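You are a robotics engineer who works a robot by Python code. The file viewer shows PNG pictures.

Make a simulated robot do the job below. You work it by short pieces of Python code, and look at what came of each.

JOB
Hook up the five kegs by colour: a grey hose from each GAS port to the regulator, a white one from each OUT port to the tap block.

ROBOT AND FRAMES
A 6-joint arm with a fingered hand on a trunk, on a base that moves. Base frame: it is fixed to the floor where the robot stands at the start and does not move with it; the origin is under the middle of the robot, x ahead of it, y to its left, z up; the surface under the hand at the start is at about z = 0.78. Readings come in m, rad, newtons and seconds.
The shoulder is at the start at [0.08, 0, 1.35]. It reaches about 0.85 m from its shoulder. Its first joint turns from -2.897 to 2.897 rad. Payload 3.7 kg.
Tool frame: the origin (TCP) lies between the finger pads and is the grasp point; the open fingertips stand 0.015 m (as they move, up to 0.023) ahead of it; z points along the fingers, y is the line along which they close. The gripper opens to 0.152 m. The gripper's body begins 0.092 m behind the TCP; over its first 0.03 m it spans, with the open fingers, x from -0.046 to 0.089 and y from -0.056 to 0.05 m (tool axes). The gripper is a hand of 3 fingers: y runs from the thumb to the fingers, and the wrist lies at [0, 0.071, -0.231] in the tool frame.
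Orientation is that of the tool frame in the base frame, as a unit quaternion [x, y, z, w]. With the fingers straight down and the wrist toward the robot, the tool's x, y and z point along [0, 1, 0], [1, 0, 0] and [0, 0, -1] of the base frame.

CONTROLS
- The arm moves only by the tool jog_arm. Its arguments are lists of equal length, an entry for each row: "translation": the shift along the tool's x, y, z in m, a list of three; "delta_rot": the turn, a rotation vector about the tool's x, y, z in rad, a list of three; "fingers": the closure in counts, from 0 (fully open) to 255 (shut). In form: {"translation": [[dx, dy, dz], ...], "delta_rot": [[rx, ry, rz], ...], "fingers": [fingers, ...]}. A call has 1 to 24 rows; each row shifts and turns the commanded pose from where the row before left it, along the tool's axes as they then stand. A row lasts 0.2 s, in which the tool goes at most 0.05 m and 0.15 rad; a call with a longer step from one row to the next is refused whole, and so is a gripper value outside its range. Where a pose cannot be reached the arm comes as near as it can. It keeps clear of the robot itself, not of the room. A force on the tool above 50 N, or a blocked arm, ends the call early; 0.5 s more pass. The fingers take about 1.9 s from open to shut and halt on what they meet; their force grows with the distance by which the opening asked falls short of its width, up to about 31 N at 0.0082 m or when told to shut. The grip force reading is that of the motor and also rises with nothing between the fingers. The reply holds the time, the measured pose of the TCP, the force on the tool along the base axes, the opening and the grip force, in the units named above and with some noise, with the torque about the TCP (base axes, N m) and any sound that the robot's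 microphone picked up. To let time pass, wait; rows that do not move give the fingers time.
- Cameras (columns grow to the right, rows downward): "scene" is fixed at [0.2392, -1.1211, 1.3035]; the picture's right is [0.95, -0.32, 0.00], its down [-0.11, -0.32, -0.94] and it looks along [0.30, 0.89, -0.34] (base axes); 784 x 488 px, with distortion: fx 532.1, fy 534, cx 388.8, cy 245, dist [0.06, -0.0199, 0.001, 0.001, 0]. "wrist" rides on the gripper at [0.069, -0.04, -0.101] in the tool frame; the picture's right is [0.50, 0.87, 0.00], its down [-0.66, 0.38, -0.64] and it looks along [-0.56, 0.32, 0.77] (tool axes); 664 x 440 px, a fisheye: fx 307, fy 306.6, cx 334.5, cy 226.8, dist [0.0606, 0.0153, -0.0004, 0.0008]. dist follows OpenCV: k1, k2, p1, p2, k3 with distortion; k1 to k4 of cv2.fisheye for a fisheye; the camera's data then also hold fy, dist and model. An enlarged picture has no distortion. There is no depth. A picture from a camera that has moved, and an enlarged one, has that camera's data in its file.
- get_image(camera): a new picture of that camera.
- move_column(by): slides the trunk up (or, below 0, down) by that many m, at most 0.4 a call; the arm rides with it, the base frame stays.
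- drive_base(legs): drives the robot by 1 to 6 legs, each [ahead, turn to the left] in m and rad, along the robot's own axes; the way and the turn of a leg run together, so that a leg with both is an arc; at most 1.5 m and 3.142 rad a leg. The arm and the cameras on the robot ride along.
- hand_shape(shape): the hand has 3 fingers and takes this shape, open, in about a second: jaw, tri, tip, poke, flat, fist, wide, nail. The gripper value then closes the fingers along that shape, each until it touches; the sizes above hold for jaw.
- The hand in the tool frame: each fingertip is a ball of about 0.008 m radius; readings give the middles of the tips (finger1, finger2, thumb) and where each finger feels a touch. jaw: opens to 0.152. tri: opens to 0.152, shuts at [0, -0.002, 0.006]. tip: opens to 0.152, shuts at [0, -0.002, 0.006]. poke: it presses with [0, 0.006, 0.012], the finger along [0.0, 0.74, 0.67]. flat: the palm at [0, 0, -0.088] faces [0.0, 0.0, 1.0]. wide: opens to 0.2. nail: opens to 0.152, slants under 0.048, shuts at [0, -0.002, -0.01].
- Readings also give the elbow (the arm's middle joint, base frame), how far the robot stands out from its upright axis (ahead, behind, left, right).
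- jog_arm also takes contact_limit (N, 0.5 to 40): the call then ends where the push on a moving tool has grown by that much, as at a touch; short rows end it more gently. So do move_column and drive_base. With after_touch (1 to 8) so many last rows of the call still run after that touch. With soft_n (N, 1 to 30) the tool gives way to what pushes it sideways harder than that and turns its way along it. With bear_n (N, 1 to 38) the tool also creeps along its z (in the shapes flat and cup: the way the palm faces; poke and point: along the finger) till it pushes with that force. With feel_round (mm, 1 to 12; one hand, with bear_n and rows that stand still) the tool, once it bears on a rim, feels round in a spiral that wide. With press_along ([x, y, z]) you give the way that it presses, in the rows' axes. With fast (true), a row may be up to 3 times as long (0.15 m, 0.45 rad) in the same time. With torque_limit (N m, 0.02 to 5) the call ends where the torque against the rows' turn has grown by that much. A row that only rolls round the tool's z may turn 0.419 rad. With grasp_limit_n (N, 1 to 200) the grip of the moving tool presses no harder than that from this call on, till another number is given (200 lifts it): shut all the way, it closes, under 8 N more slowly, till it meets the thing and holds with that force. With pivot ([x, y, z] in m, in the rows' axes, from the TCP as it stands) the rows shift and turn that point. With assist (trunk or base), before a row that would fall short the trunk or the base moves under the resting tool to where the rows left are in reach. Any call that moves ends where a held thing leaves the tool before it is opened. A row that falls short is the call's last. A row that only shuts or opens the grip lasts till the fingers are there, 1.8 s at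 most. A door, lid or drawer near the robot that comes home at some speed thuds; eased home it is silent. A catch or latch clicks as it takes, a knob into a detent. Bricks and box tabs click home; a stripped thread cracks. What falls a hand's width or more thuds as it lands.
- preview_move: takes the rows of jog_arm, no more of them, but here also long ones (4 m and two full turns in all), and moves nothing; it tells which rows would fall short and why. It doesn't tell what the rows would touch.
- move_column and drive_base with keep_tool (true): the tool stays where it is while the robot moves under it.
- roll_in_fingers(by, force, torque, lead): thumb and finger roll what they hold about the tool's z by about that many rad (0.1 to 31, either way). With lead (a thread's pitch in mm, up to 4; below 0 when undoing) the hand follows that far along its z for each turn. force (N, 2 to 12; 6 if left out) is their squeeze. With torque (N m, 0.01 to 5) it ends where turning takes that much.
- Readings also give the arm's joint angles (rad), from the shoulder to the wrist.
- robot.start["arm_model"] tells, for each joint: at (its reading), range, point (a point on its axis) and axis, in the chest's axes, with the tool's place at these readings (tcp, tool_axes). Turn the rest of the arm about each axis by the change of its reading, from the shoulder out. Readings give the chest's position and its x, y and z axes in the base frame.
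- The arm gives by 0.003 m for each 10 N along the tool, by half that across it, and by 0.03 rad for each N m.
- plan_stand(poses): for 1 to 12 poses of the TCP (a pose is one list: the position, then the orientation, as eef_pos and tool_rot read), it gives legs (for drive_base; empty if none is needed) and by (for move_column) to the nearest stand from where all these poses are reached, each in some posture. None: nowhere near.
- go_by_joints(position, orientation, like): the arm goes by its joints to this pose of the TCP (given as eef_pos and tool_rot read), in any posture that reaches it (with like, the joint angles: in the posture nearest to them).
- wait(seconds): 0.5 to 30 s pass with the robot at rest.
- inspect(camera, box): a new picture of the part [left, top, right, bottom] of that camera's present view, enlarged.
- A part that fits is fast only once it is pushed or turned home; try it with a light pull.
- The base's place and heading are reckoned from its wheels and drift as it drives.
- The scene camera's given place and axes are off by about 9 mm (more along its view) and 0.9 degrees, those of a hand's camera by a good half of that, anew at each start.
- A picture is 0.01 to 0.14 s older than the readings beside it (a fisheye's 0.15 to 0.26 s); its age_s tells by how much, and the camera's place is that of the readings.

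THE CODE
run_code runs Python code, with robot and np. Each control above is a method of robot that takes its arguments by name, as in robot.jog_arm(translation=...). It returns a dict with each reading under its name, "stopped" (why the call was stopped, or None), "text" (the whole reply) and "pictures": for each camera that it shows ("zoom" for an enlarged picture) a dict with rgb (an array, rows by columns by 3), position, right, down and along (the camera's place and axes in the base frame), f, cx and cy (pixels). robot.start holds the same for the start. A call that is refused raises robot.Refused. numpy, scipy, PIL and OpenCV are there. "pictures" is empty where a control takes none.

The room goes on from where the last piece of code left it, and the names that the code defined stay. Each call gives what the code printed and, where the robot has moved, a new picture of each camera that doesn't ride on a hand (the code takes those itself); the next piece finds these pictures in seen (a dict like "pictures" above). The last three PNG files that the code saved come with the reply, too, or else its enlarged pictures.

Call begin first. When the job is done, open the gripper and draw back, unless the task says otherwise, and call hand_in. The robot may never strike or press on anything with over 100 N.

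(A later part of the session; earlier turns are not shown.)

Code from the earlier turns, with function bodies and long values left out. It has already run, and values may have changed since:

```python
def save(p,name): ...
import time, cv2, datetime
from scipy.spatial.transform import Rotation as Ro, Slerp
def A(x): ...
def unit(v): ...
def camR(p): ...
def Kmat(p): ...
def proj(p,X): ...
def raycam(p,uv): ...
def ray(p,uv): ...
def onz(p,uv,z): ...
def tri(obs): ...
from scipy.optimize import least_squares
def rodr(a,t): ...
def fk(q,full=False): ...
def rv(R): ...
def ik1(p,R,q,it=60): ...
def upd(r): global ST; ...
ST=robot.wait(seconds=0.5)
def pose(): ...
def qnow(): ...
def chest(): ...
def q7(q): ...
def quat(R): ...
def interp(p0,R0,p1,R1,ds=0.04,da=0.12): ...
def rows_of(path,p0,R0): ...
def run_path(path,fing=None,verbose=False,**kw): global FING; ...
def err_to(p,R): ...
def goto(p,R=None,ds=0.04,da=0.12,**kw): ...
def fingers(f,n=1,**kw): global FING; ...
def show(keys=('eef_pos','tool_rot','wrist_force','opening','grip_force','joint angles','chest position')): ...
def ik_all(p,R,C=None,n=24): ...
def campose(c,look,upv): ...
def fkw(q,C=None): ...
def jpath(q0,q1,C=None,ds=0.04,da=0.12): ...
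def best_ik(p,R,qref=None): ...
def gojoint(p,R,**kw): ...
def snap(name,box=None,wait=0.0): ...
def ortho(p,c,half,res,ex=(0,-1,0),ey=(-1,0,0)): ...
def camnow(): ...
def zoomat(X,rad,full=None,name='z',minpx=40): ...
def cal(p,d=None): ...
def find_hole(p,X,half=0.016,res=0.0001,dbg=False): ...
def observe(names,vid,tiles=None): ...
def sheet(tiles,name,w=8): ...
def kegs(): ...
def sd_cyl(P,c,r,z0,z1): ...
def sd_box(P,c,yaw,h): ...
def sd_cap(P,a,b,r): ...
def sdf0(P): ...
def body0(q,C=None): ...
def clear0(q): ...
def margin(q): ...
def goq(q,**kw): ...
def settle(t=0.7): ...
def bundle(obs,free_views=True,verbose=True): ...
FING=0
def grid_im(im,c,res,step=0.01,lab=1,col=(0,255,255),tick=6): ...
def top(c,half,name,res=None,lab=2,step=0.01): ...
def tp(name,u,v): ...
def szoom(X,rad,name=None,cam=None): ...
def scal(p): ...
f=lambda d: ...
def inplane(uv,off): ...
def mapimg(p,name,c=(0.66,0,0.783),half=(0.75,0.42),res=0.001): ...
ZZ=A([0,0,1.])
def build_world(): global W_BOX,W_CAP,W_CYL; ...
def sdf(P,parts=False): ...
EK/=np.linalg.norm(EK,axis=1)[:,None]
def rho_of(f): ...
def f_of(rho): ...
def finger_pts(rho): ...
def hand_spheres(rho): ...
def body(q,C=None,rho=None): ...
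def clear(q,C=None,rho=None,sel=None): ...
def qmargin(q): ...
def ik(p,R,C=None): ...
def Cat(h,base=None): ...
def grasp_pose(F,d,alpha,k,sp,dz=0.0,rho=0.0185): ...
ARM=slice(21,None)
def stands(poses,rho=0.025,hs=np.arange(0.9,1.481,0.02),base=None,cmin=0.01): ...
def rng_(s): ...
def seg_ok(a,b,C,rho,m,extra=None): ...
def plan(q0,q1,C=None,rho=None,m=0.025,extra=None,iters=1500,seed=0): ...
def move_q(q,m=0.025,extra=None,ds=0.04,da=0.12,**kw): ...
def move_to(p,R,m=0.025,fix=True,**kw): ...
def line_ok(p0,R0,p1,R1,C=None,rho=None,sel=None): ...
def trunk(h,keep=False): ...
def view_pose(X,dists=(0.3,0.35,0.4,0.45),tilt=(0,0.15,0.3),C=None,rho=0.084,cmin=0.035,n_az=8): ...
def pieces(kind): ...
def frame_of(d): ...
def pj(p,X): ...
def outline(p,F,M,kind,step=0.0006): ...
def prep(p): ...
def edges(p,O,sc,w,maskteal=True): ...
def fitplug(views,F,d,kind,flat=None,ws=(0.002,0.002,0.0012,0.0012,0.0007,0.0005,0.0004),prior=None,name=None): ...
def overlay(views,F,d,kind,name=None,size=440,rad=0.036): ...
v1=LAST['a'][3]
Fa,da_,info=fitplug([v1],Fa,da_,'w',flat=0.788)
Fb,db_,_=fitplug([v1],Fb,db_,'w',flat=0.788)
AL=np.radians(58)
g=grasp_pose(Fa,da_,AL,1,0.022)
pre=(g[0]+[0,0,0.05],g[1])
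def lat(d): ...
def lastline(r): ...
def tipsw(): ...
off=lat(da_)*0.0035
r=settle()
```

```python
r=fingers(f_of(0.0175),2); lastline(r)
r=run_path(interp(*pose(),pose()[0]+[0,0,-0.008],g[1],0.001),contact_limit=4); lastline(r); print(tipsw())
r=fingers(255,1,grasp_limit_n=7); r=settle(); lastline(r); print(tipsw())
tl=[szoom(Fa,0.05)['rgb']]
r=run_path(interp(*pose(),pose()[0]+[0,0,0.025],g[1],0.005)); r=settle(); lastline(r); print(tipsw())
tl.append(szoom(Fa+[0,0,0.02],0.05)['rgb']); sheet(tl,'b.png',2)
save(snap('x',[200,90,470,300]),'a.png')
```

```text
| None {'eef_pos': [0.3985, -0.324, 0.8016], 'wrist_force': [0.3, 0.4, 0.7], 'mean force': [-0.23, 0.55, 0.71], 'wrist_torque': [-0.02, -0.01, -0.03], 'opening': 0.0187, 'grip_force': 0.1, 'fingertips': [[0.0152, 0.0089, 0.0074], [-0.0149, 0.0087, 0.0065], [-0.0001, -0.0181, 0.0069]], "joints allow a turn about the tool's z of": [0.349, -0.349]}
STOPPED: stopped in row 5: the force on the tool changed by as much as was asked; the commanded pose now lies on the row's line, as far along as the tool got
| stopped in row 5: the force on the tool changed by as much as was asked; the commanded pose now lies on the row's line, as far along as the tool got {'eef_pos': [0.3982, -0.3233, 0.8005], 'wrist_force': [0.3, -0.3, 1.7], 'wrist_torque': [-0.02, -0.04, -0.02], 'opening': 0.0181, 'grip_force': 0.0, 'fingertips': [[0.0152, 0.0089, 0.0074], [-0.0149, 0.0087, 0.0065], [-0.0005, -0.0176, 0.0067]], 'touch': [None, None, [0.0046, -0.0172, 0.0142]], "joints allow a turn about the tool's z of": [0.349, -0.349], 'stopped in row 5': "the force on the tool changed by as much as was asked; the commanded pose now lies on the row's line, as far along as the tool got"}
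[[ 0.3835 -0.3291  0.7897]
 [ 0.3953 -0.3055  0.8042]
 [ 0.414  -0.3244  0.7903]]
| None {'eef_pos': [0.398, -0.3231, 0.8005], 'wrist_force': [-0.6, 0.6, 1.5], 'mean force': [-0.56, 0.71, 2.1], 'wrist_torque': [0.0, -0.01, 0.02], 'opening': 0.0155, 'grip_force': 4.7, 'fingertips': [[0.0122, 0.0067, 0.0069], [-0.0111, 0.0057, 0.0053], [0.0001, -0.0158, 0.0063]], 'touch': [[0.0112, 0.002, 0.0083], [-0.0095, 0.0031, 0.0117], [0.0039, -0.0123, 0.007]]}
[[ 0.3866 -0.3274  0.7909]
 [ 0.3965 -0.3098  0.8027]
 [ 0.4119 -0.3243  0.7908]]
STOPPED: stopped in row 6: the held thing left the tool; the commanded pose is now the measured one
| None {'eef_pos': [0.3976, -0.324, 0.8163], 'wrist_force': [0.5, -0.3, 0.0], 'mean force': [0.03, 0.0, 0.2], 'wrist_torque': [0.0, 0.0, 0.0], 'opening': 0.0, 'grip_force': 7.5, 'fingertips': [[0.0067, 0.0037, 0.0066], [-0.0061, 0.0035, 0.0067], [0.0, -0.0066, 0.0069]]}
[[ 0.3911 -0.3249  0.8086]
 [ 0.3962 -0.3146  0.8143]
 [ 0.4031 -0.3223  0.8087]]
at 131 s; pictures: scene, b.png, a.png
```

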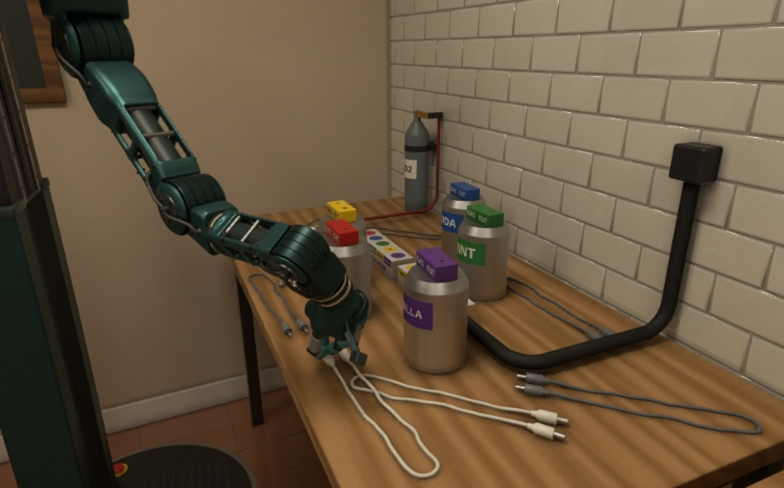

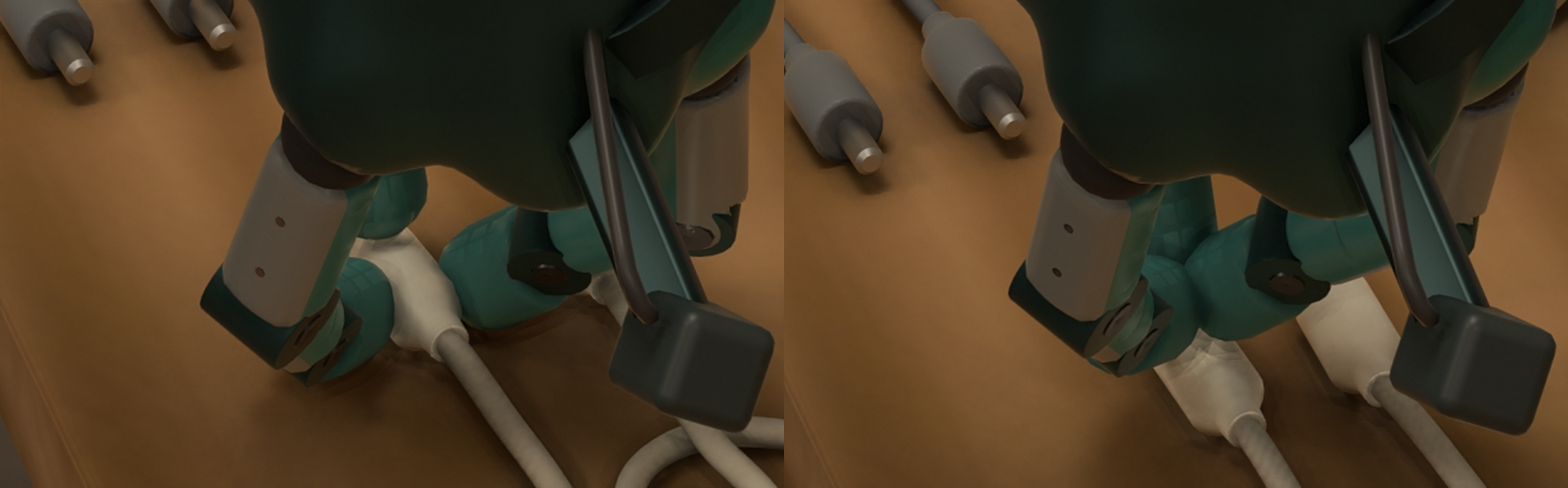

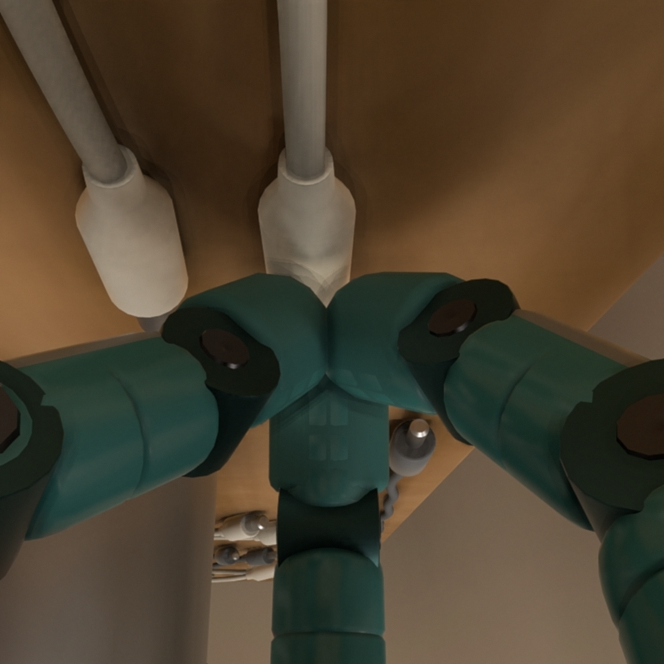

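```python
def wv(X,rad=0.045): 
    z=zoomat(X,rad); return cal(z)
def relocate(F,d,kind,name=None,flat=0.788,ws=(0.004,0.004,0.003,0.002,0.002,0.0012,0.0012,0.0007,0.0005)):
    v=wv(F-0.01*d); F2,d2,info=fitplug([v],F,d,kind,flat=flat,name=name,ws=ws); print('plug',F2,d2,info,'moved',F2-F); return F2,d2
def down(dz,lim=4,step=0.002,R=None):
    p,R0=pose(); R=R0 if R is None else R
    r=run_path(interp(p,R0,p+[0,0,-dz],R,step),contact_limit=lim); return r
def brief(tag=''):
    r=ST; t=A(r['fingertips']); print(tag,'F',r.get('mean force',r['wrist_force']),'open',r['opening'],'grip',r['grip_force'],'rho',np.round(np.hypot(t[:,0],t[:,1])*1000,1),'tz',np.round(t[:,2]*1000,1),'h',np.round((tipsw()[:,2]-0.78)*1000,1),'touch',[None if x is None else np.round(A(x)*1000).astype(int).tolist() for x in r.get('touch',[])])
_rp=run_path
def run_path(path,fing=None,quiet=True,**kw):
    global FING
    if fing is not None: FING=int(fing)
    for i in range(0,len(path),24):
        p0,R0=pose(); ch=path[i:i+24]
        first=interp(p0,R0,ch[0][0],ch[0][1],0.0495,0.148)
        if len(first)>1: return run_path(first+path[i+1:],**kw)
        T,D=rows_of(ch,p0,R0)
        r=upd(robot.jog_arm(translation=T,delta_rot=D,fingers=[FING]*len(T),**kw))
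        if r['stopped']: print('STOP:',r['stopped'][:90]); return r
    return r
fingers(f_of(0.04),grasp_limit_n=200); goto(g[0]+[0,-0.0,0.05],g[1]); settle()
Fa,da_=relocate(Fa,da_,'w','a')
g=grasp_pose(Fa,da_,np.radians(60),1,0.018,rho=0.016); fingers(f_of(0.019)); goto(g[0]+[0,0,0.02],g[1]); goto(g[0]+[0,0,0.008],g[1],ds=0.004); down(0.012,6,0.001); brief('down')
for rc in (0.015,0.0135,0.012):
    fingers(f_of(rc),3); brief(str(rc))
goto(pose()[0]+[0,0,0.02],ds=0.004); settle(); brief('lift')
szoom(Fa+[0,0,0.02],0.05,'b')
```

```text
plug [ 0.3997 -0.3085  0.788 ] [-0.1323  0.9876  0.0845] [(147, 180, 180)] moved [ 0.0024 -0.0023  0.    ]
STOP: stopped in row 8: the force on the tool changed by as much as was asked; the commanded pos
down F [-0.3, 0.8, 1.3] open 0.0214 grip 0.1 rho [19.2 20.2 18.4] tz [5.8 6.  6.2] h [ 9.4 26.4  9.6] touch [None, None, [5, -20, 15]]
0.015 F [-0.45, 0.57, 4.03] open 0.0179 grip 6.9 rho [12.2 13.9 14.2] tz [4.4 5.2 4.3] h [14.8 25.6 14.5] touch [[10, 1, 6], None, [4, -10, 6]]
0.0135 F [-0.53, 0.78, 5.16] open 0.0174 grip 8.0 rho [12.7  8.6 14.2] tz [3.8 1.9 4.3] h [15.2 25.6 14.8] touch [[9, 1, 8], [-5, 2, 11], [4, -10, 5]]
0.012 F [-0.56, 0.6, 5.09] open 0.0173 grip 8.1 rho [12.7  8.6 14.2] tz [3.8 1.9 4.3] h [15.2 25.6 14.8] touch [[10, 1, 6], [-5, 2, 11], [4, -11, 6]]
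lift F [-0.14, -0.27, -0.28] open 0.0118 grip 12.8 rho [13.   1.4 12.3] tz [ 4.9 -0.2  4.3] h [32.  41.1 33.2] touch [[10, 1, 10], None, [3, -8, 6]]
at 145 s; pictures: scene, a.png, b.png
```

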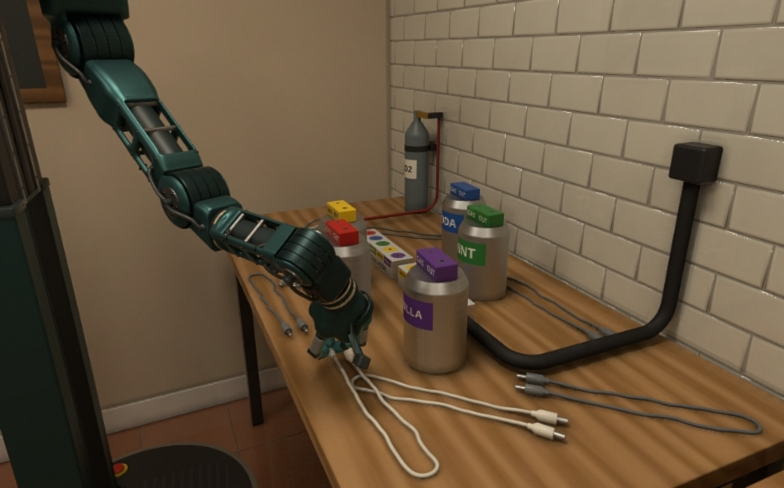

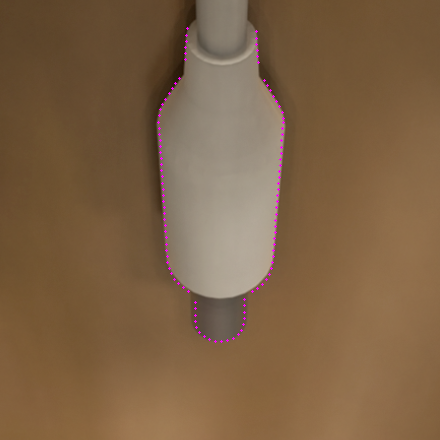

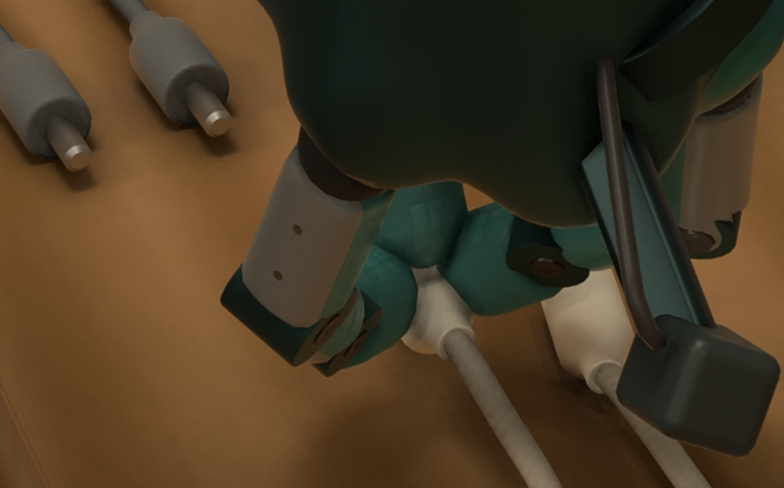

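```python
goto(pose()[0]+[0,0,0.025],ds=0.004); settle(); brief('lift')
save(snap('x',[200,60,470,300]),'a.png'); szoom(Fa+[0,0,0.035],0.06,'b')
```

```text
lift F [0.13, 0.38, -0.29] open 0.0125 grip 13.0 rho [13.   1.4 12.3] tz [ 4.9 -0.2  4.3] h [55.9 65.  57.1] touch [[9, 0, 10], [2, -2, 6], [3, -8, 6]]
at 148 s; pictures: scene, a.png, b.png
```

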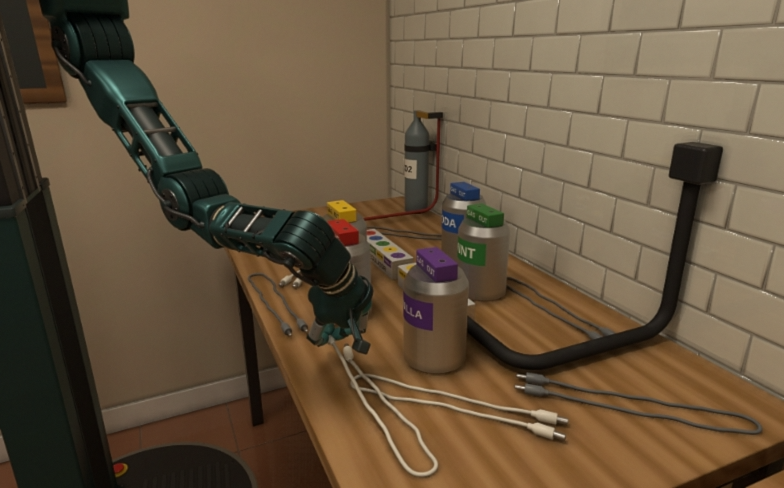

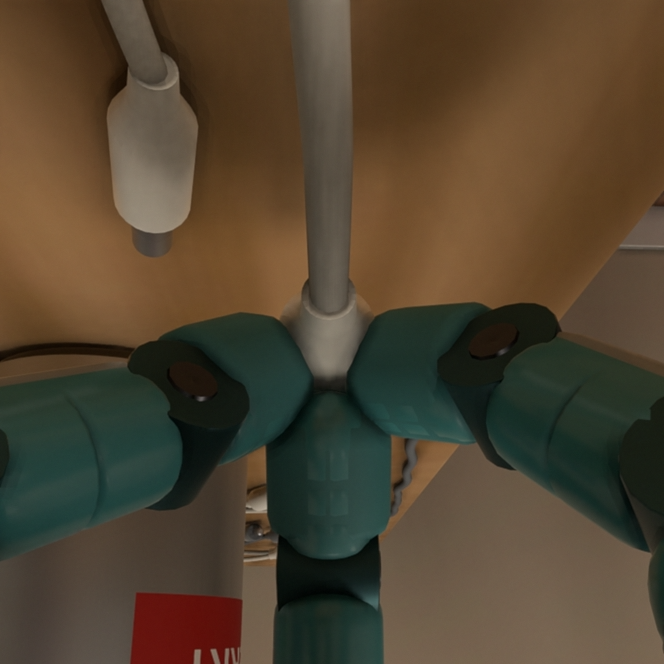

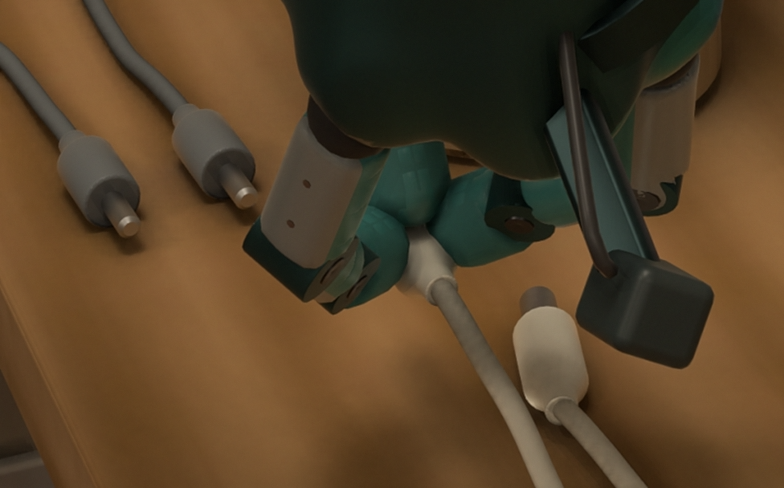

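```python
def fitplug(views,F,d,kind,flat=None,ws=(0.002,0.002,0.0012,0.0012,0.0007,0.0005,0.0004),prior=None,name=None,mask=True):
    F=A(F).copy(); d=A(d).copy()
    if flat is not None: F[2]=flat; d[2]=0
    M=frame_of(d)
    for w in ws:
        data=[]
        for p in views:
            O,sc=outline(p,F,M,kind); t,ok=edges(p,O,sc,w,mask); data.append((p,O[ok],t[ok],sc,len(O)))
        def ap(x):
            if flat is not None: Mn=rodr(ZZ,x[3])@M; dx=A([x[0],x[1],0])
            else: Mn=M@Ro.from_rotvec([x[3],x[4],0]).as_matrix(); dx=x[:3]
            return F+dx-M[:,2]*0.01+Mn[:,2]*0.01,Mn
        fs=max(0.12,w*250)
        def res(x):
            Fn,Mn=ap(x); r=[(((pj(p,Fn+O[:,:3]@Mn.T)-O[:,3:5])*O[:,5:7]).sum(1)-t)/sc*1000 for p,O,t,sc,_ in data if len(O)]
            r=[np.sign(a)*fs*np.sqrt(np.log1p((a/fs)**2)) for a in r]
            e=[x[:3]*100,x[3:]*1.5]
            if prior is not None: e.append(prior(Fn,Mn[:,2]))
            return np.concatenate(r+e)
        s=least_squares(res,np.zeros(5),x_scale=[.001,.001,.001,.05,.05],max_nfev=30); F,M=ap(s.x)
    info=[]
    for p in views:
        O,sc=outline(p,F,M,kind); t,ok=edges(p,O,sc,0.0005,mask); info.append((int((ok&(np.abs(t)/sc<0.00025)).sum()),int(ok.sum()),len(O)))
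    if name: overlay(views,F,M[:,2],kind,name)
    return F,M[:,2],info
goto(pose()[0]+[-0.005,0,-0.03],ds=0.01); down(0.02,3,0.002); brief('set')
fingers(f_of(0.03),2); goto(pose()[0]+[0,0,0.05]); upd(robot.hand_shape(shape='nail')); FING=0; settle()
Fa,da_=relocate(Fa+[-0.005,0,0],da_,'w','a'); save(camnow(),'b.png')
```

```text
STOP: stopped in row 8: the force on the tool changed by as much as was asked; the commanded pos
set F [0.4, 0.3, 0.4] open 0.0119 grip 9.8 rho [13.   3.  12.8] tz [4.9 0.  4.4] h [16.3 26.1 17.2] touch [[10, 1, 11], None, [4, -9, 7]]
plug [ 0.3979 -0.3067  0.788 ] [-0.1202  0.9928  0.    ] [(158, 160, 172)] moved [ 0.0032  0.0018 -0.    ]
at 156 s; pictures: scene, a.png, b.png
```

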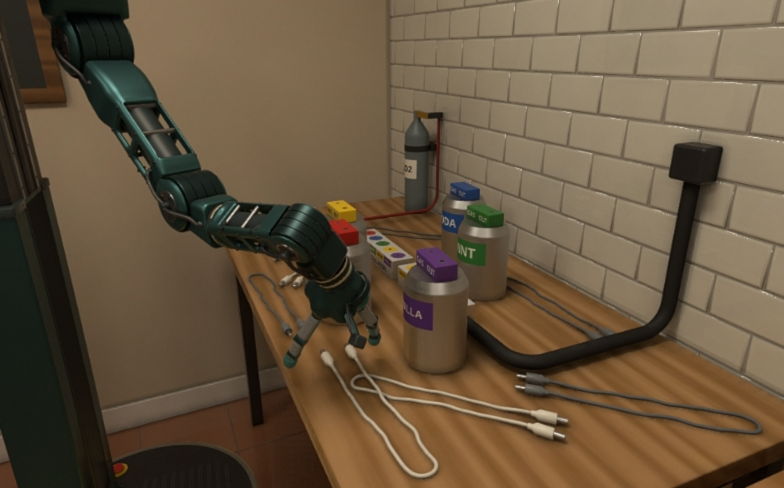

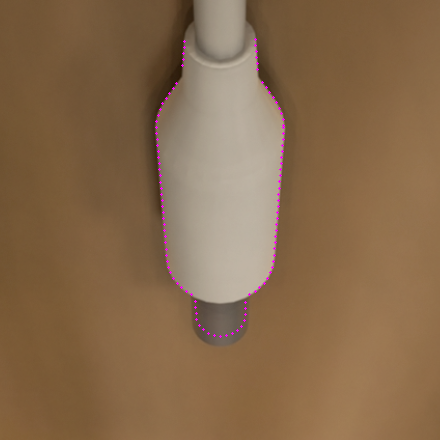

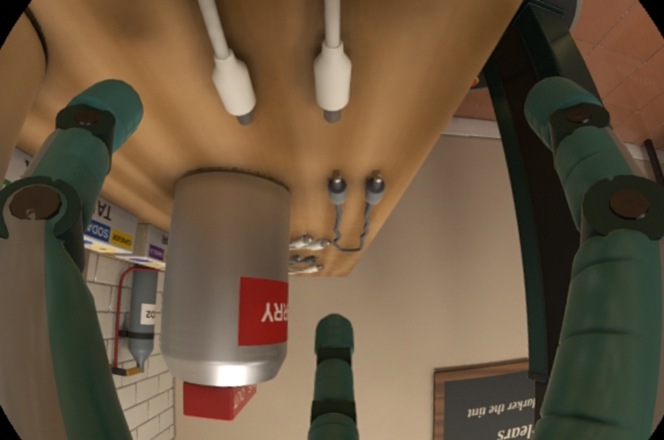

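```python
def grasp_pose(F,d,alpha,k,sp,dz=0.0,rho=0.016,tz=0.006):
    d=unit(d); z=np.cos(alpha)*d-np.sin(alpha)*unit(ZZ-d*d[2]); u=np.sin(alpha)*d+np.cos(alpha)*unit(ZZ-d*d[2])
    R=np.stack([u,np.cross(z,u),z],1)@np.stack([EK[k],np.cross([0,0,1],EK[k]),[0,0,1]],1).T
    return A(F)-sp*d+dz*ZZ-R@(-EK[k]*rho/2+A([0,0,tz])),R
g=grasp_pose(Fa,da_,np.radians(62),1,0.02,rho=0.016,tz=-0.010); fingers(f_of(0.021),2,grasp_limit_n=5)
goto(g[0]+[0,0,0.03],g[1]); goto(g[0]+[0,0,0.014],g[1],ds=0.004); down(0.02,4,0.001); settle(); brief('down')
tl=[snap('x',[200,100,470,340])['rgb']]
fingers(255,1,grasp_limit_n=5); settle(); brief('shut')
tl.append(snap('x',[200,100,470,340])['rgb']); t2=[szoom(Fa,0.05)['rgb']]
goto(pose()[0]+[0,0,0.025],ds=0.004); settle(); brief('lift')
tl.append(snap('x',[200,100,470,340])['rgb']); t2.append(szoom(Fa+[0,0,0.02],0.05)['rgb'])
sheet([cv2.resize(t,(500,500)) for t in tl],'a.png',3); sheet(t2,'b.png',2)
```

```text
STOP: stopped in row 16: the force on the tool changed by as much as was asked; the commanded po
down F [0.0, 0.38, 1.77] open 0.0263 grip 0.0 rho [20.6 22.  21.1] tz [-10.2 -10.1 -10.4] h [ 9.6 24.4  9.5] touch [[23, 8, -2], None, None]
shut F [-0.34, 0.71, 2.27] open 0.0167 grip 4.9 rho [15.4 16.2 18. ] tz [-10.4  -9.8  -9.9] h [10.9 21.6  9.6] touch [[11, 2, -9], [-8, 7, -4], [3, -11, -10]]
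lift F [0.16, 0.11, -0.15] open 0.0164 grip 3.2 rho [15.4 16.2 15.7] tz [-10.4  -9.8 -10.1] h [35.8 46.6 35.6] touch [[11, 1, -8], [-8, 7, -3], [3, -11, -10]]
at 169 s; pictures: scene, a.png, b.png
```

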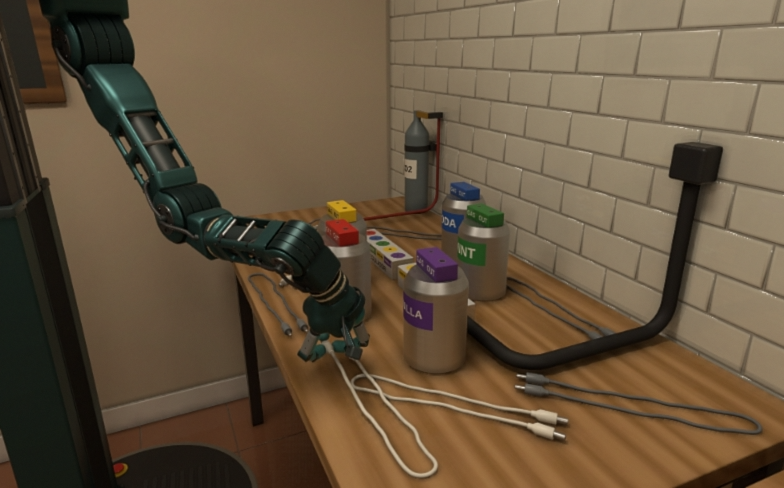

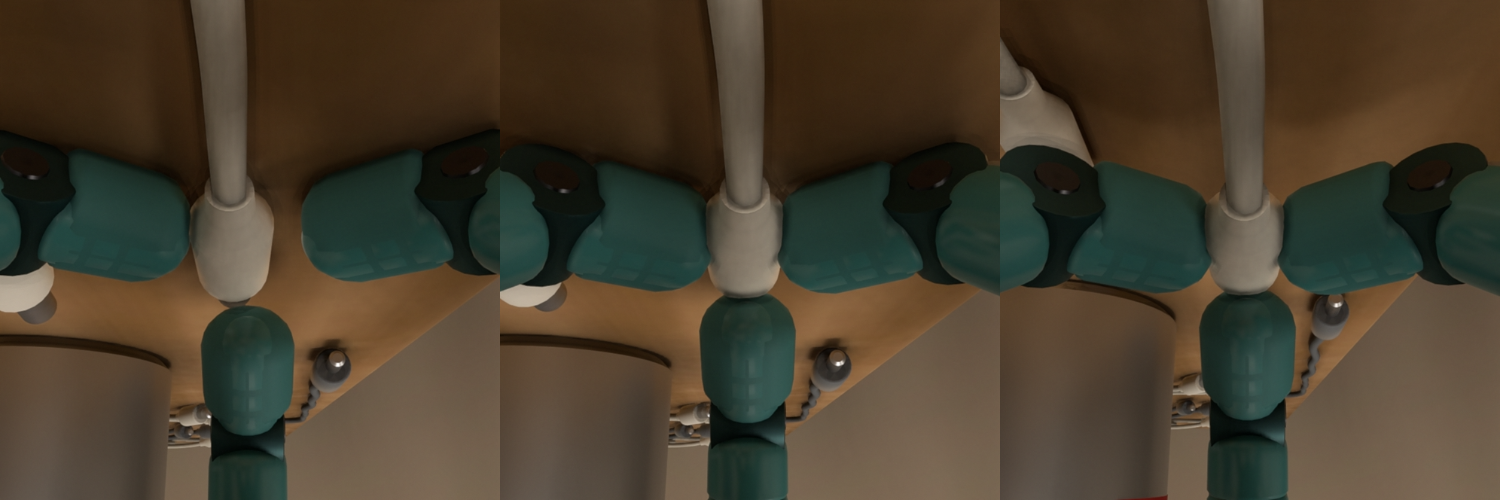

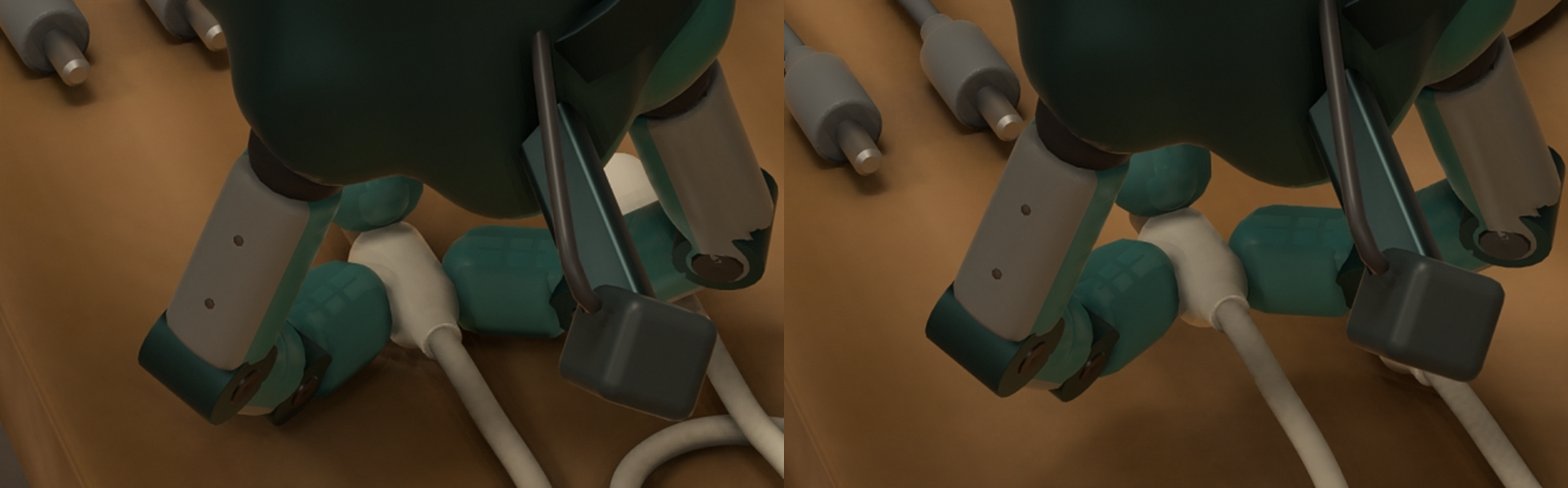

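```python
tl=[]
for n in (9,14,22):
    r=fingers(255,4,grasp_limit_n=n); settle(1.0); brief(str(n)); tl.append(snap('x',[200,100,470,340])['rgb'])
    if ST['opening']<0.004: break
sheet([cv2.resize(t,(500,500)) for t in tl],'a.png',3); szoom(Fa+[0,0,0.02],0.05,'b')
```

```text
9 F [0.04, -0.16, -0.68] open 0.0157 grip 6.4 rho [15.4 16.2 15.7] tz [-10.4  -9.8 -10.1] h [35.7 46.5 35.5] touch [[12, 2, -8], [-9, 7, -3], [3, -11, -11]]
14 F [-0.18, 0.01, -0.19] open 0.0156 grip 9.7 rho [15.1 14.2 16. ] tz [-10.6 -10.1 -11. ] h [36.3 45.8 36.1] touch [[9, 2, -8], [-8, 7, -4], [2, -10, -9]]
22 F [-0.18, 0.25, -0.19] open 0.0151 grip 15.8 rho [15.1 14.2 16. ] tz [-10.6 -10.1 -11. ] h [36.3 45.8 36.1] touch [[10, 3, -7], [-8, 6, -3], [3, -10, -8]]
at 175 s; pictures: scene, a.png, b.png
```

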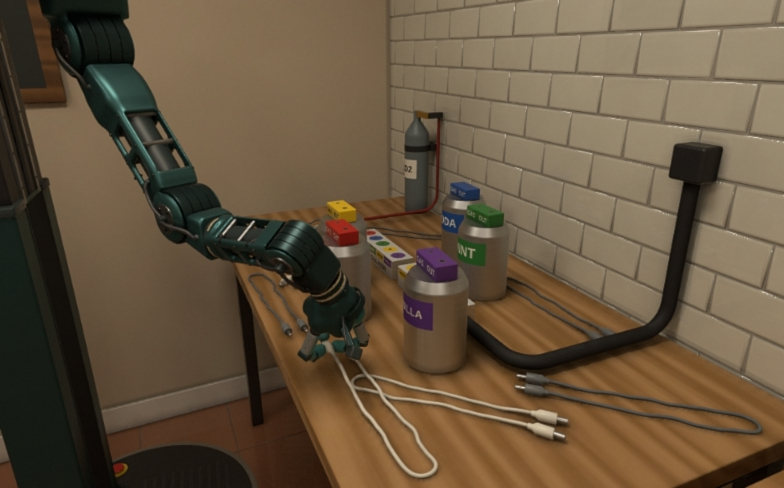

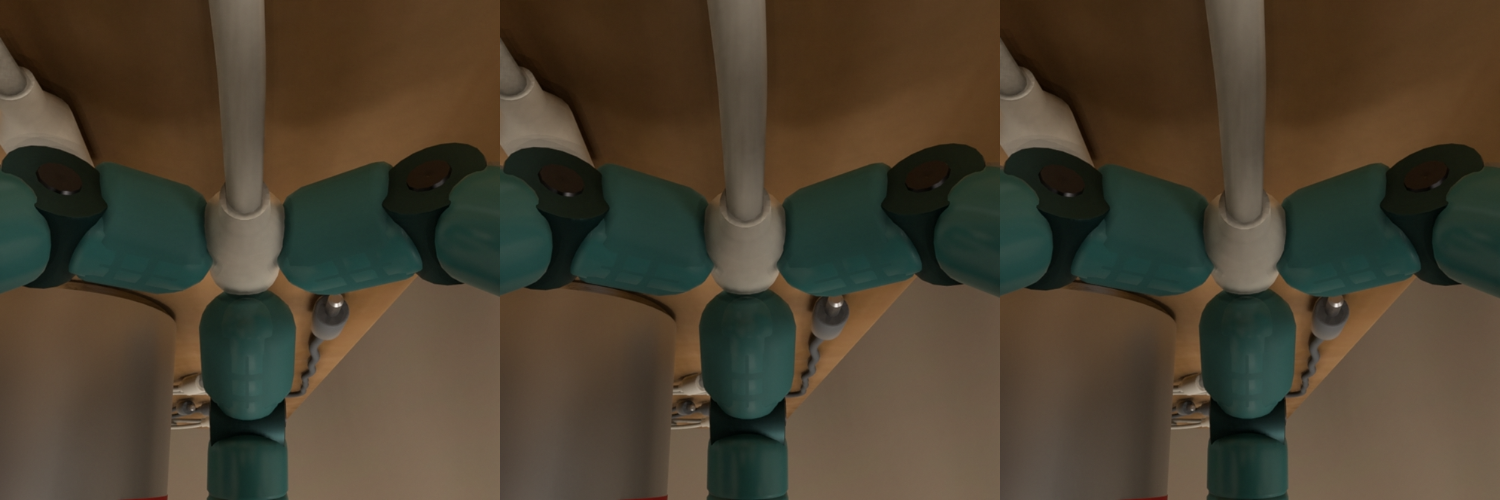

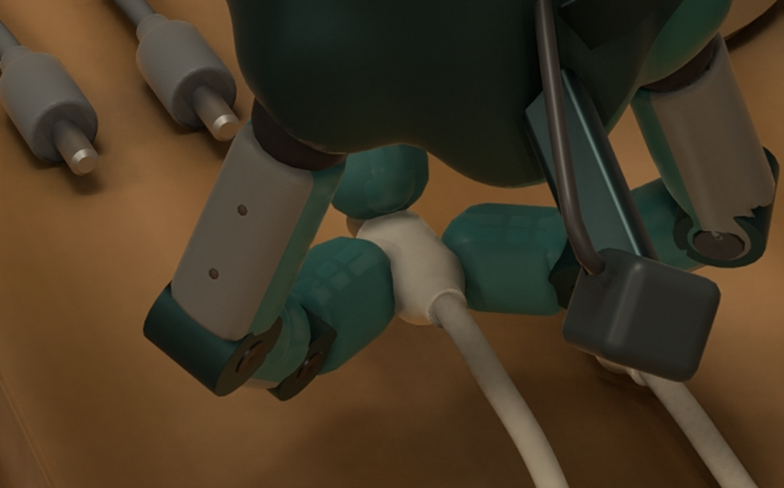

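```python
def uvec(k): return EK[k]
def inhand_guess(k,alpha,sp,rho=0.0155,tz=-0.010):
    d=np.cos(alpha)*A([0,0,1.])+np.sin(alpha)*EK[k]; return -EK[k]*rho/2+A([0,0,tz])+sp*d,d
def toW(Ft,dt): p,R=pose(); return p+R@Ft,R@dt
def toT(F,d): p,R=pose(); return R.T@(F-p),R.T@d
def describe(Ft,dt,k):
    u=EK[k]; v=np.cross([0,0,1],u); t=A(ST['fingertips']); pin=np.mean([t[i] for i in range(3) if i!=k],0)
    s=(Ft-pin)@dt; off=Ft-s*dt-pin
    print('alpha %.1f side %.1f  sp %.1f  axis offset from pinch (u,v,z) mm'%(np.degrees(np.arctan2(dt@u,dt[2])),np.degrees(np.arcsin(dt@v)),s*1000),np.round(A([off@u,off@v,off[2]])*1000,1))
F,d=toW(*inhand_guess(1,np.radians(52),0.019))
v1=wv(F-0.015*d,0.035); v2=scal(szoom(F,0.04))
F,d,info=fitplug([v1],F,d,'w'); print(info); overlay([v1,v2],F,d,'w','a'); Ft,dt=toT(F,d); describe(Ft,dt,1)
p,R=pose(); ax_=unit(np.cross(d*[1,1,0],-ZZ)); print(ax_)
for rot in (0,20,40,60,70):
    Rn=rodr(ax_,np.radians(rot))@R; print(rot,Rn@dt,rng_(stands([(A([0.40,-0.33,0.81]),Rn)],rho=0.016)))
```

```text
[(72, 83, 100)]
alpha 57.3 side 0.8  sp 19.8  axis offset from pinch (u,v,z) mm [-1.9 -0.6  3. ]
[-0.9943 -0.1066  0.    ]
0 [-0.1063  0.9911 -0.0797] 1.16-1.38
20 [-0.0969  0.9043 -0.4158] 1.12-1.46
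40 [-0.0759  0.7083 -0.7018] 1.06-1.48
60 [-0.0458  0.4269 -0.9031] 1.04-1.40
70 [-0.0284  0.2645 -0.964 ] 1.04-1.48
at 175 s; pictures: a.png
```

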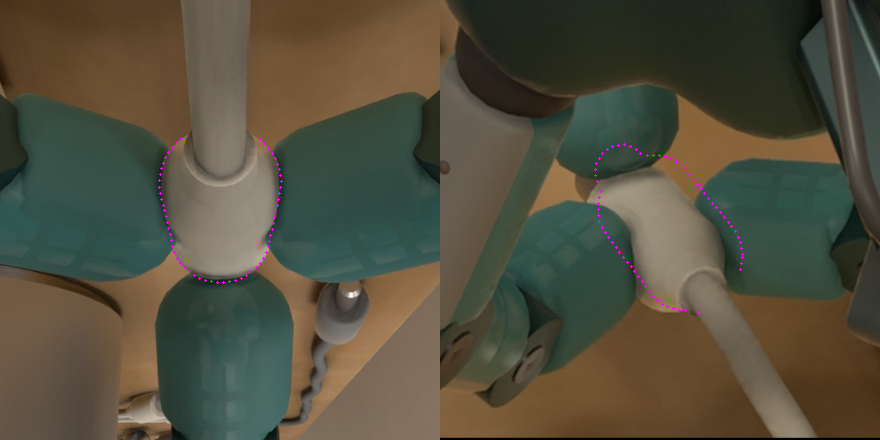

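```python
fingers(255,2,grasp_limit_n=12)
PINL=0.015
def pinch_t(k):
    t=A(ST['fingertips']); return np.mean([t[i] for i in range(3) if i!=k],0)
Pt=Ft-0.0198*dt
p,R=pose(); goto(p+[0,0,0.03])
Rn=rodr(ax_,np.radians(66))@R; T=A([0.395,-0.335,0.78]); tip_t=Ft+PINL*dt
pn=T+[0,0,0.02]-Rn@tip_t; print(line_ok(*pose(),pn,Rn,rho=0.016,sel=ARM))
goto(pn,Rn); settle(); brief('tilted')
F,d=toW(Ft,dt); print(d)
v1=wv(F-0.015*d,0.035); v2=scal(szoom(F,0.045)); overlay([v1,v2],F,d,'w','a',rad=0.045)
down(0.03,4,0.002); settle(); brief('down'); F,d=toW(Ft,dt); print(F+PINL*d)
szoom(F,0.05,'b')
```

```text
(np.float64(0.04), np.float64(0.157))
tilted F [-0.01, 0.02, -0.24] open 0.0152 grip 8.5 rho [15.8 14.4 15.8] tz [-10.2 -10.2 -11.1] h [53.5 39.6 53.8] touch [[11, 2, -8], [-9, 6, -3], [3, -11, -10]]
[-0.0348  0.3269 -0.9444]
STOP: stopped in row 15: the force on the tool changed by as much as was asked; the commanded po
down F [-0.14, -0.13, 0.1] open 0.0139 grip 8.2 rho [15.8 12.6 16.4] tz [-10.2 -10.8  -9.4] h [31.2 18.9 30.7] touch [[9, 1, -5], [-5, 4, -5], [3, -11, -10]]
[ 0.3934 -0.3339  0.7772]
at 184 s; pictures: scene, a.png, b.png
```

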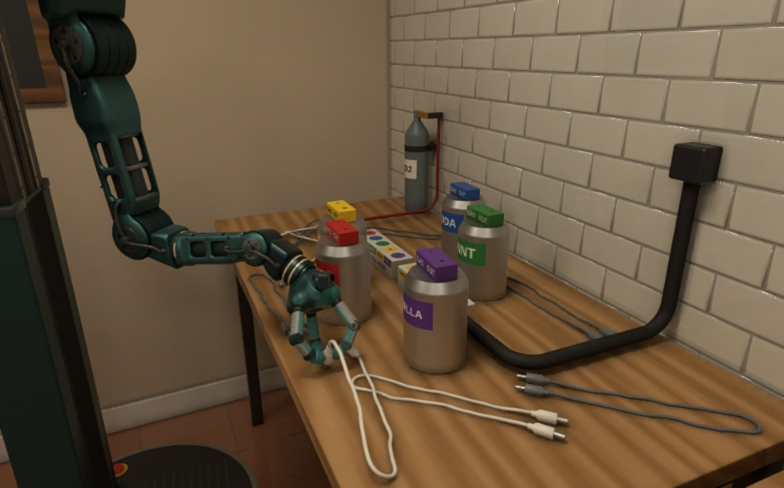

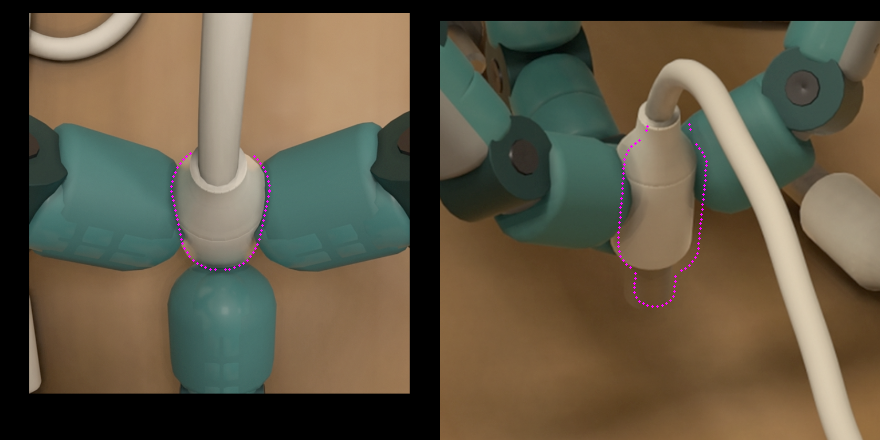

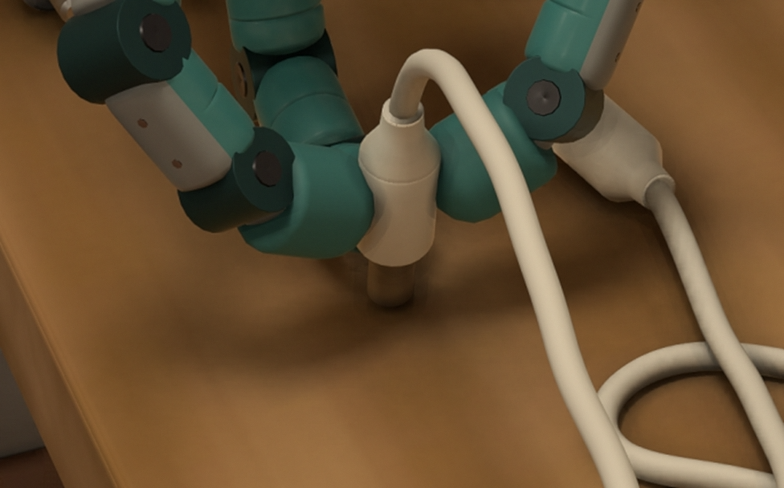

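```python
def inhand(Ft,dt,kind,k,name=None,scene=False):
    F,d=toW(Ft,dt); vs=[wv(F-0.01*d,0.04)]; v2=scal(szoom(F,0.045))
    F,d,info=fitplug(vs+([v2] if scene else []),F,d,kind,ws=(0.003,0.002,0.002,0.0012,0.0012,0.0007,0.0005))
    tl=overlay(vs+[v2],F,d,kind,name,rad=0.04); Ft,dt=toT(F,d); print(info,end=' '); describe(Ft,dt,k); return Ft,dt,tl
Ft,dt,tl=inhand(Ft,dt,'w',1)
def rot_about(P,axis,ang,shift=np.zeros(3),n=4,**kw):
    p,R=pose(); path=[]
    for i in range(1,n+1):
        Q=rodr(axis,ang*i/n); path.append((P+Q@(p-P)+shift*i/n,Q@R))
    if 'bear_n' in kw: kw['press_along']=[float(x) for x in R.T@A([0,0,-1.])]
    return run_path(path,**kw)
fingers(255,2,grasp_limit_n=15)
for i in range(2):
    p,R=pose(); P=p+R@pinch_t(1)
    r=rot_about(P,ax_,np.radians(-9),shift=unit(da_)*0.002,bear_n=3); brief('piv'); print(pose()[1][:,2])
    Ft,dt,t=inhand(Ft,dt,'w',1); tl+=t; print(toW(Ft,dt))
sheet(tl,'a.png',2)
```

```text
[(59, 60, 98)] alpha 54.1 side 0.3  sp 12.9  axis offset from pinch (u,v,z) mm [-1.7  1.6  2.3]
piv F [-0.3, 0.0, 2.3] open 0.0141 grip 11.1 rho [14.9 11.7 14.8] tz [-10.7 -10.9 -11.1] h [30.7 21.5 30.8] touch [[10, 2, -7], [-6, 3, -6], [4, -10, -8]]
[ 0.0486 -0.4809 -0.8754]
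[(88, 88, 102)] alpha 49.2 side 0.6  sp 13.5  axis offset from pinch (u,v,z) mm [-1.9  0.8  2.2]
(array([ 0.3941, -0.3377,  0.7971]), array([-0.0392,  0.345 , -0.9378]))
piv F [-0.5, -0.6, 2.7] open 0.0145 grip 15.4 rho [14.9 11.7 14.8] tz [-10.7 -10.9 -11.1] h [29.9 23.4 30.1] touch [[11, 2, -8], [-6, 3, -5], [4, -10, -9]]
[ 0.0341 -0.3409 -0.9395]
[(93, 95, 112)] alpha 46.8 side 0.2  sp 13.3  axis offset from pinch (u,v,z) mm [-1.2  1.5  1.3]
(array([ 0.3949, -0.3346,  0.7973]), array([-0.0562,  0.4466, -0.893 ]))
at 187 s; pictures: scene, a.png
```

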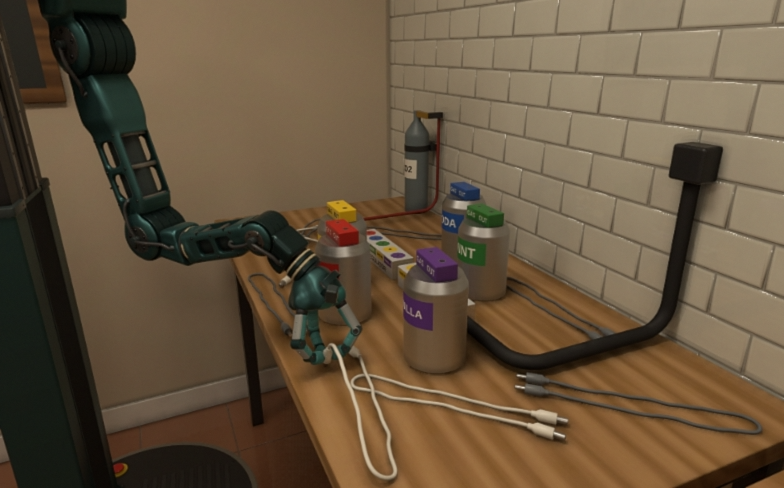

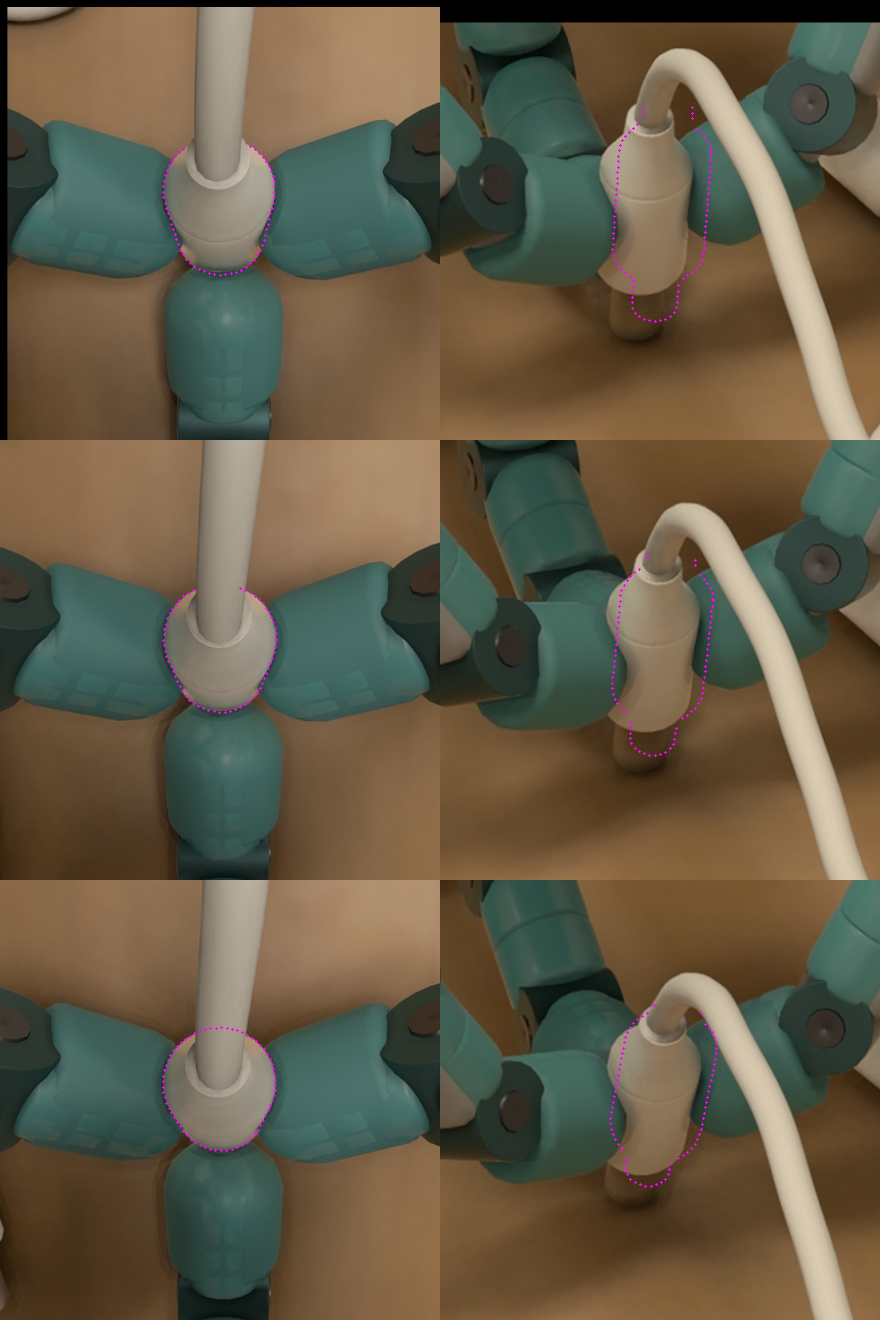

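```python
goto(pose()[0]+[0,0,0.025]); p,R=pose(); F,d=toW(Ft,dt)
Rn=rodr(ax_,-np.arcsin(-d[2])+0.05)@R; pn=A([0.395,-0.305,0.79])-Rn@Ft
goto(pn+[0,0,0.02],Rn); down(0.025,2.5,0.002); brief('set'); fingers(f_of(0.028),2); goto(pose()[0]+[0,0,0.05],g[1]); settle()
Fa,da_=relocate(A([0.395,-0.305,0.788]),da_,'w','a'); save(camnow(),'b.png')
```

```text
STOP: stopped in row 12: the force on the tool changed by as much as was asked; the commanded po
set F [0.4, -0.8, 0.5] open 0.0141 grip 13.1 rho [14.9 12.9 15.3] tz [-10.7 -11.2 -11.2] h [12.5 26.1 12.5] touch [[10, 2, -9], [-6, 4, -5], [2, -9, -9]]
goto err [ 0.0029 -0.0011  0.0031] [-0.0106 -0.0052  0.0015]
plug [ 0.3945 -0.3048  0.788 ] [-0.0335  0.9994  0.    ] [(158, 165, 176)] moved [-0.0005  0.0002  0.    ]
at 197 s; pictures: scene, a.png, b.png
```

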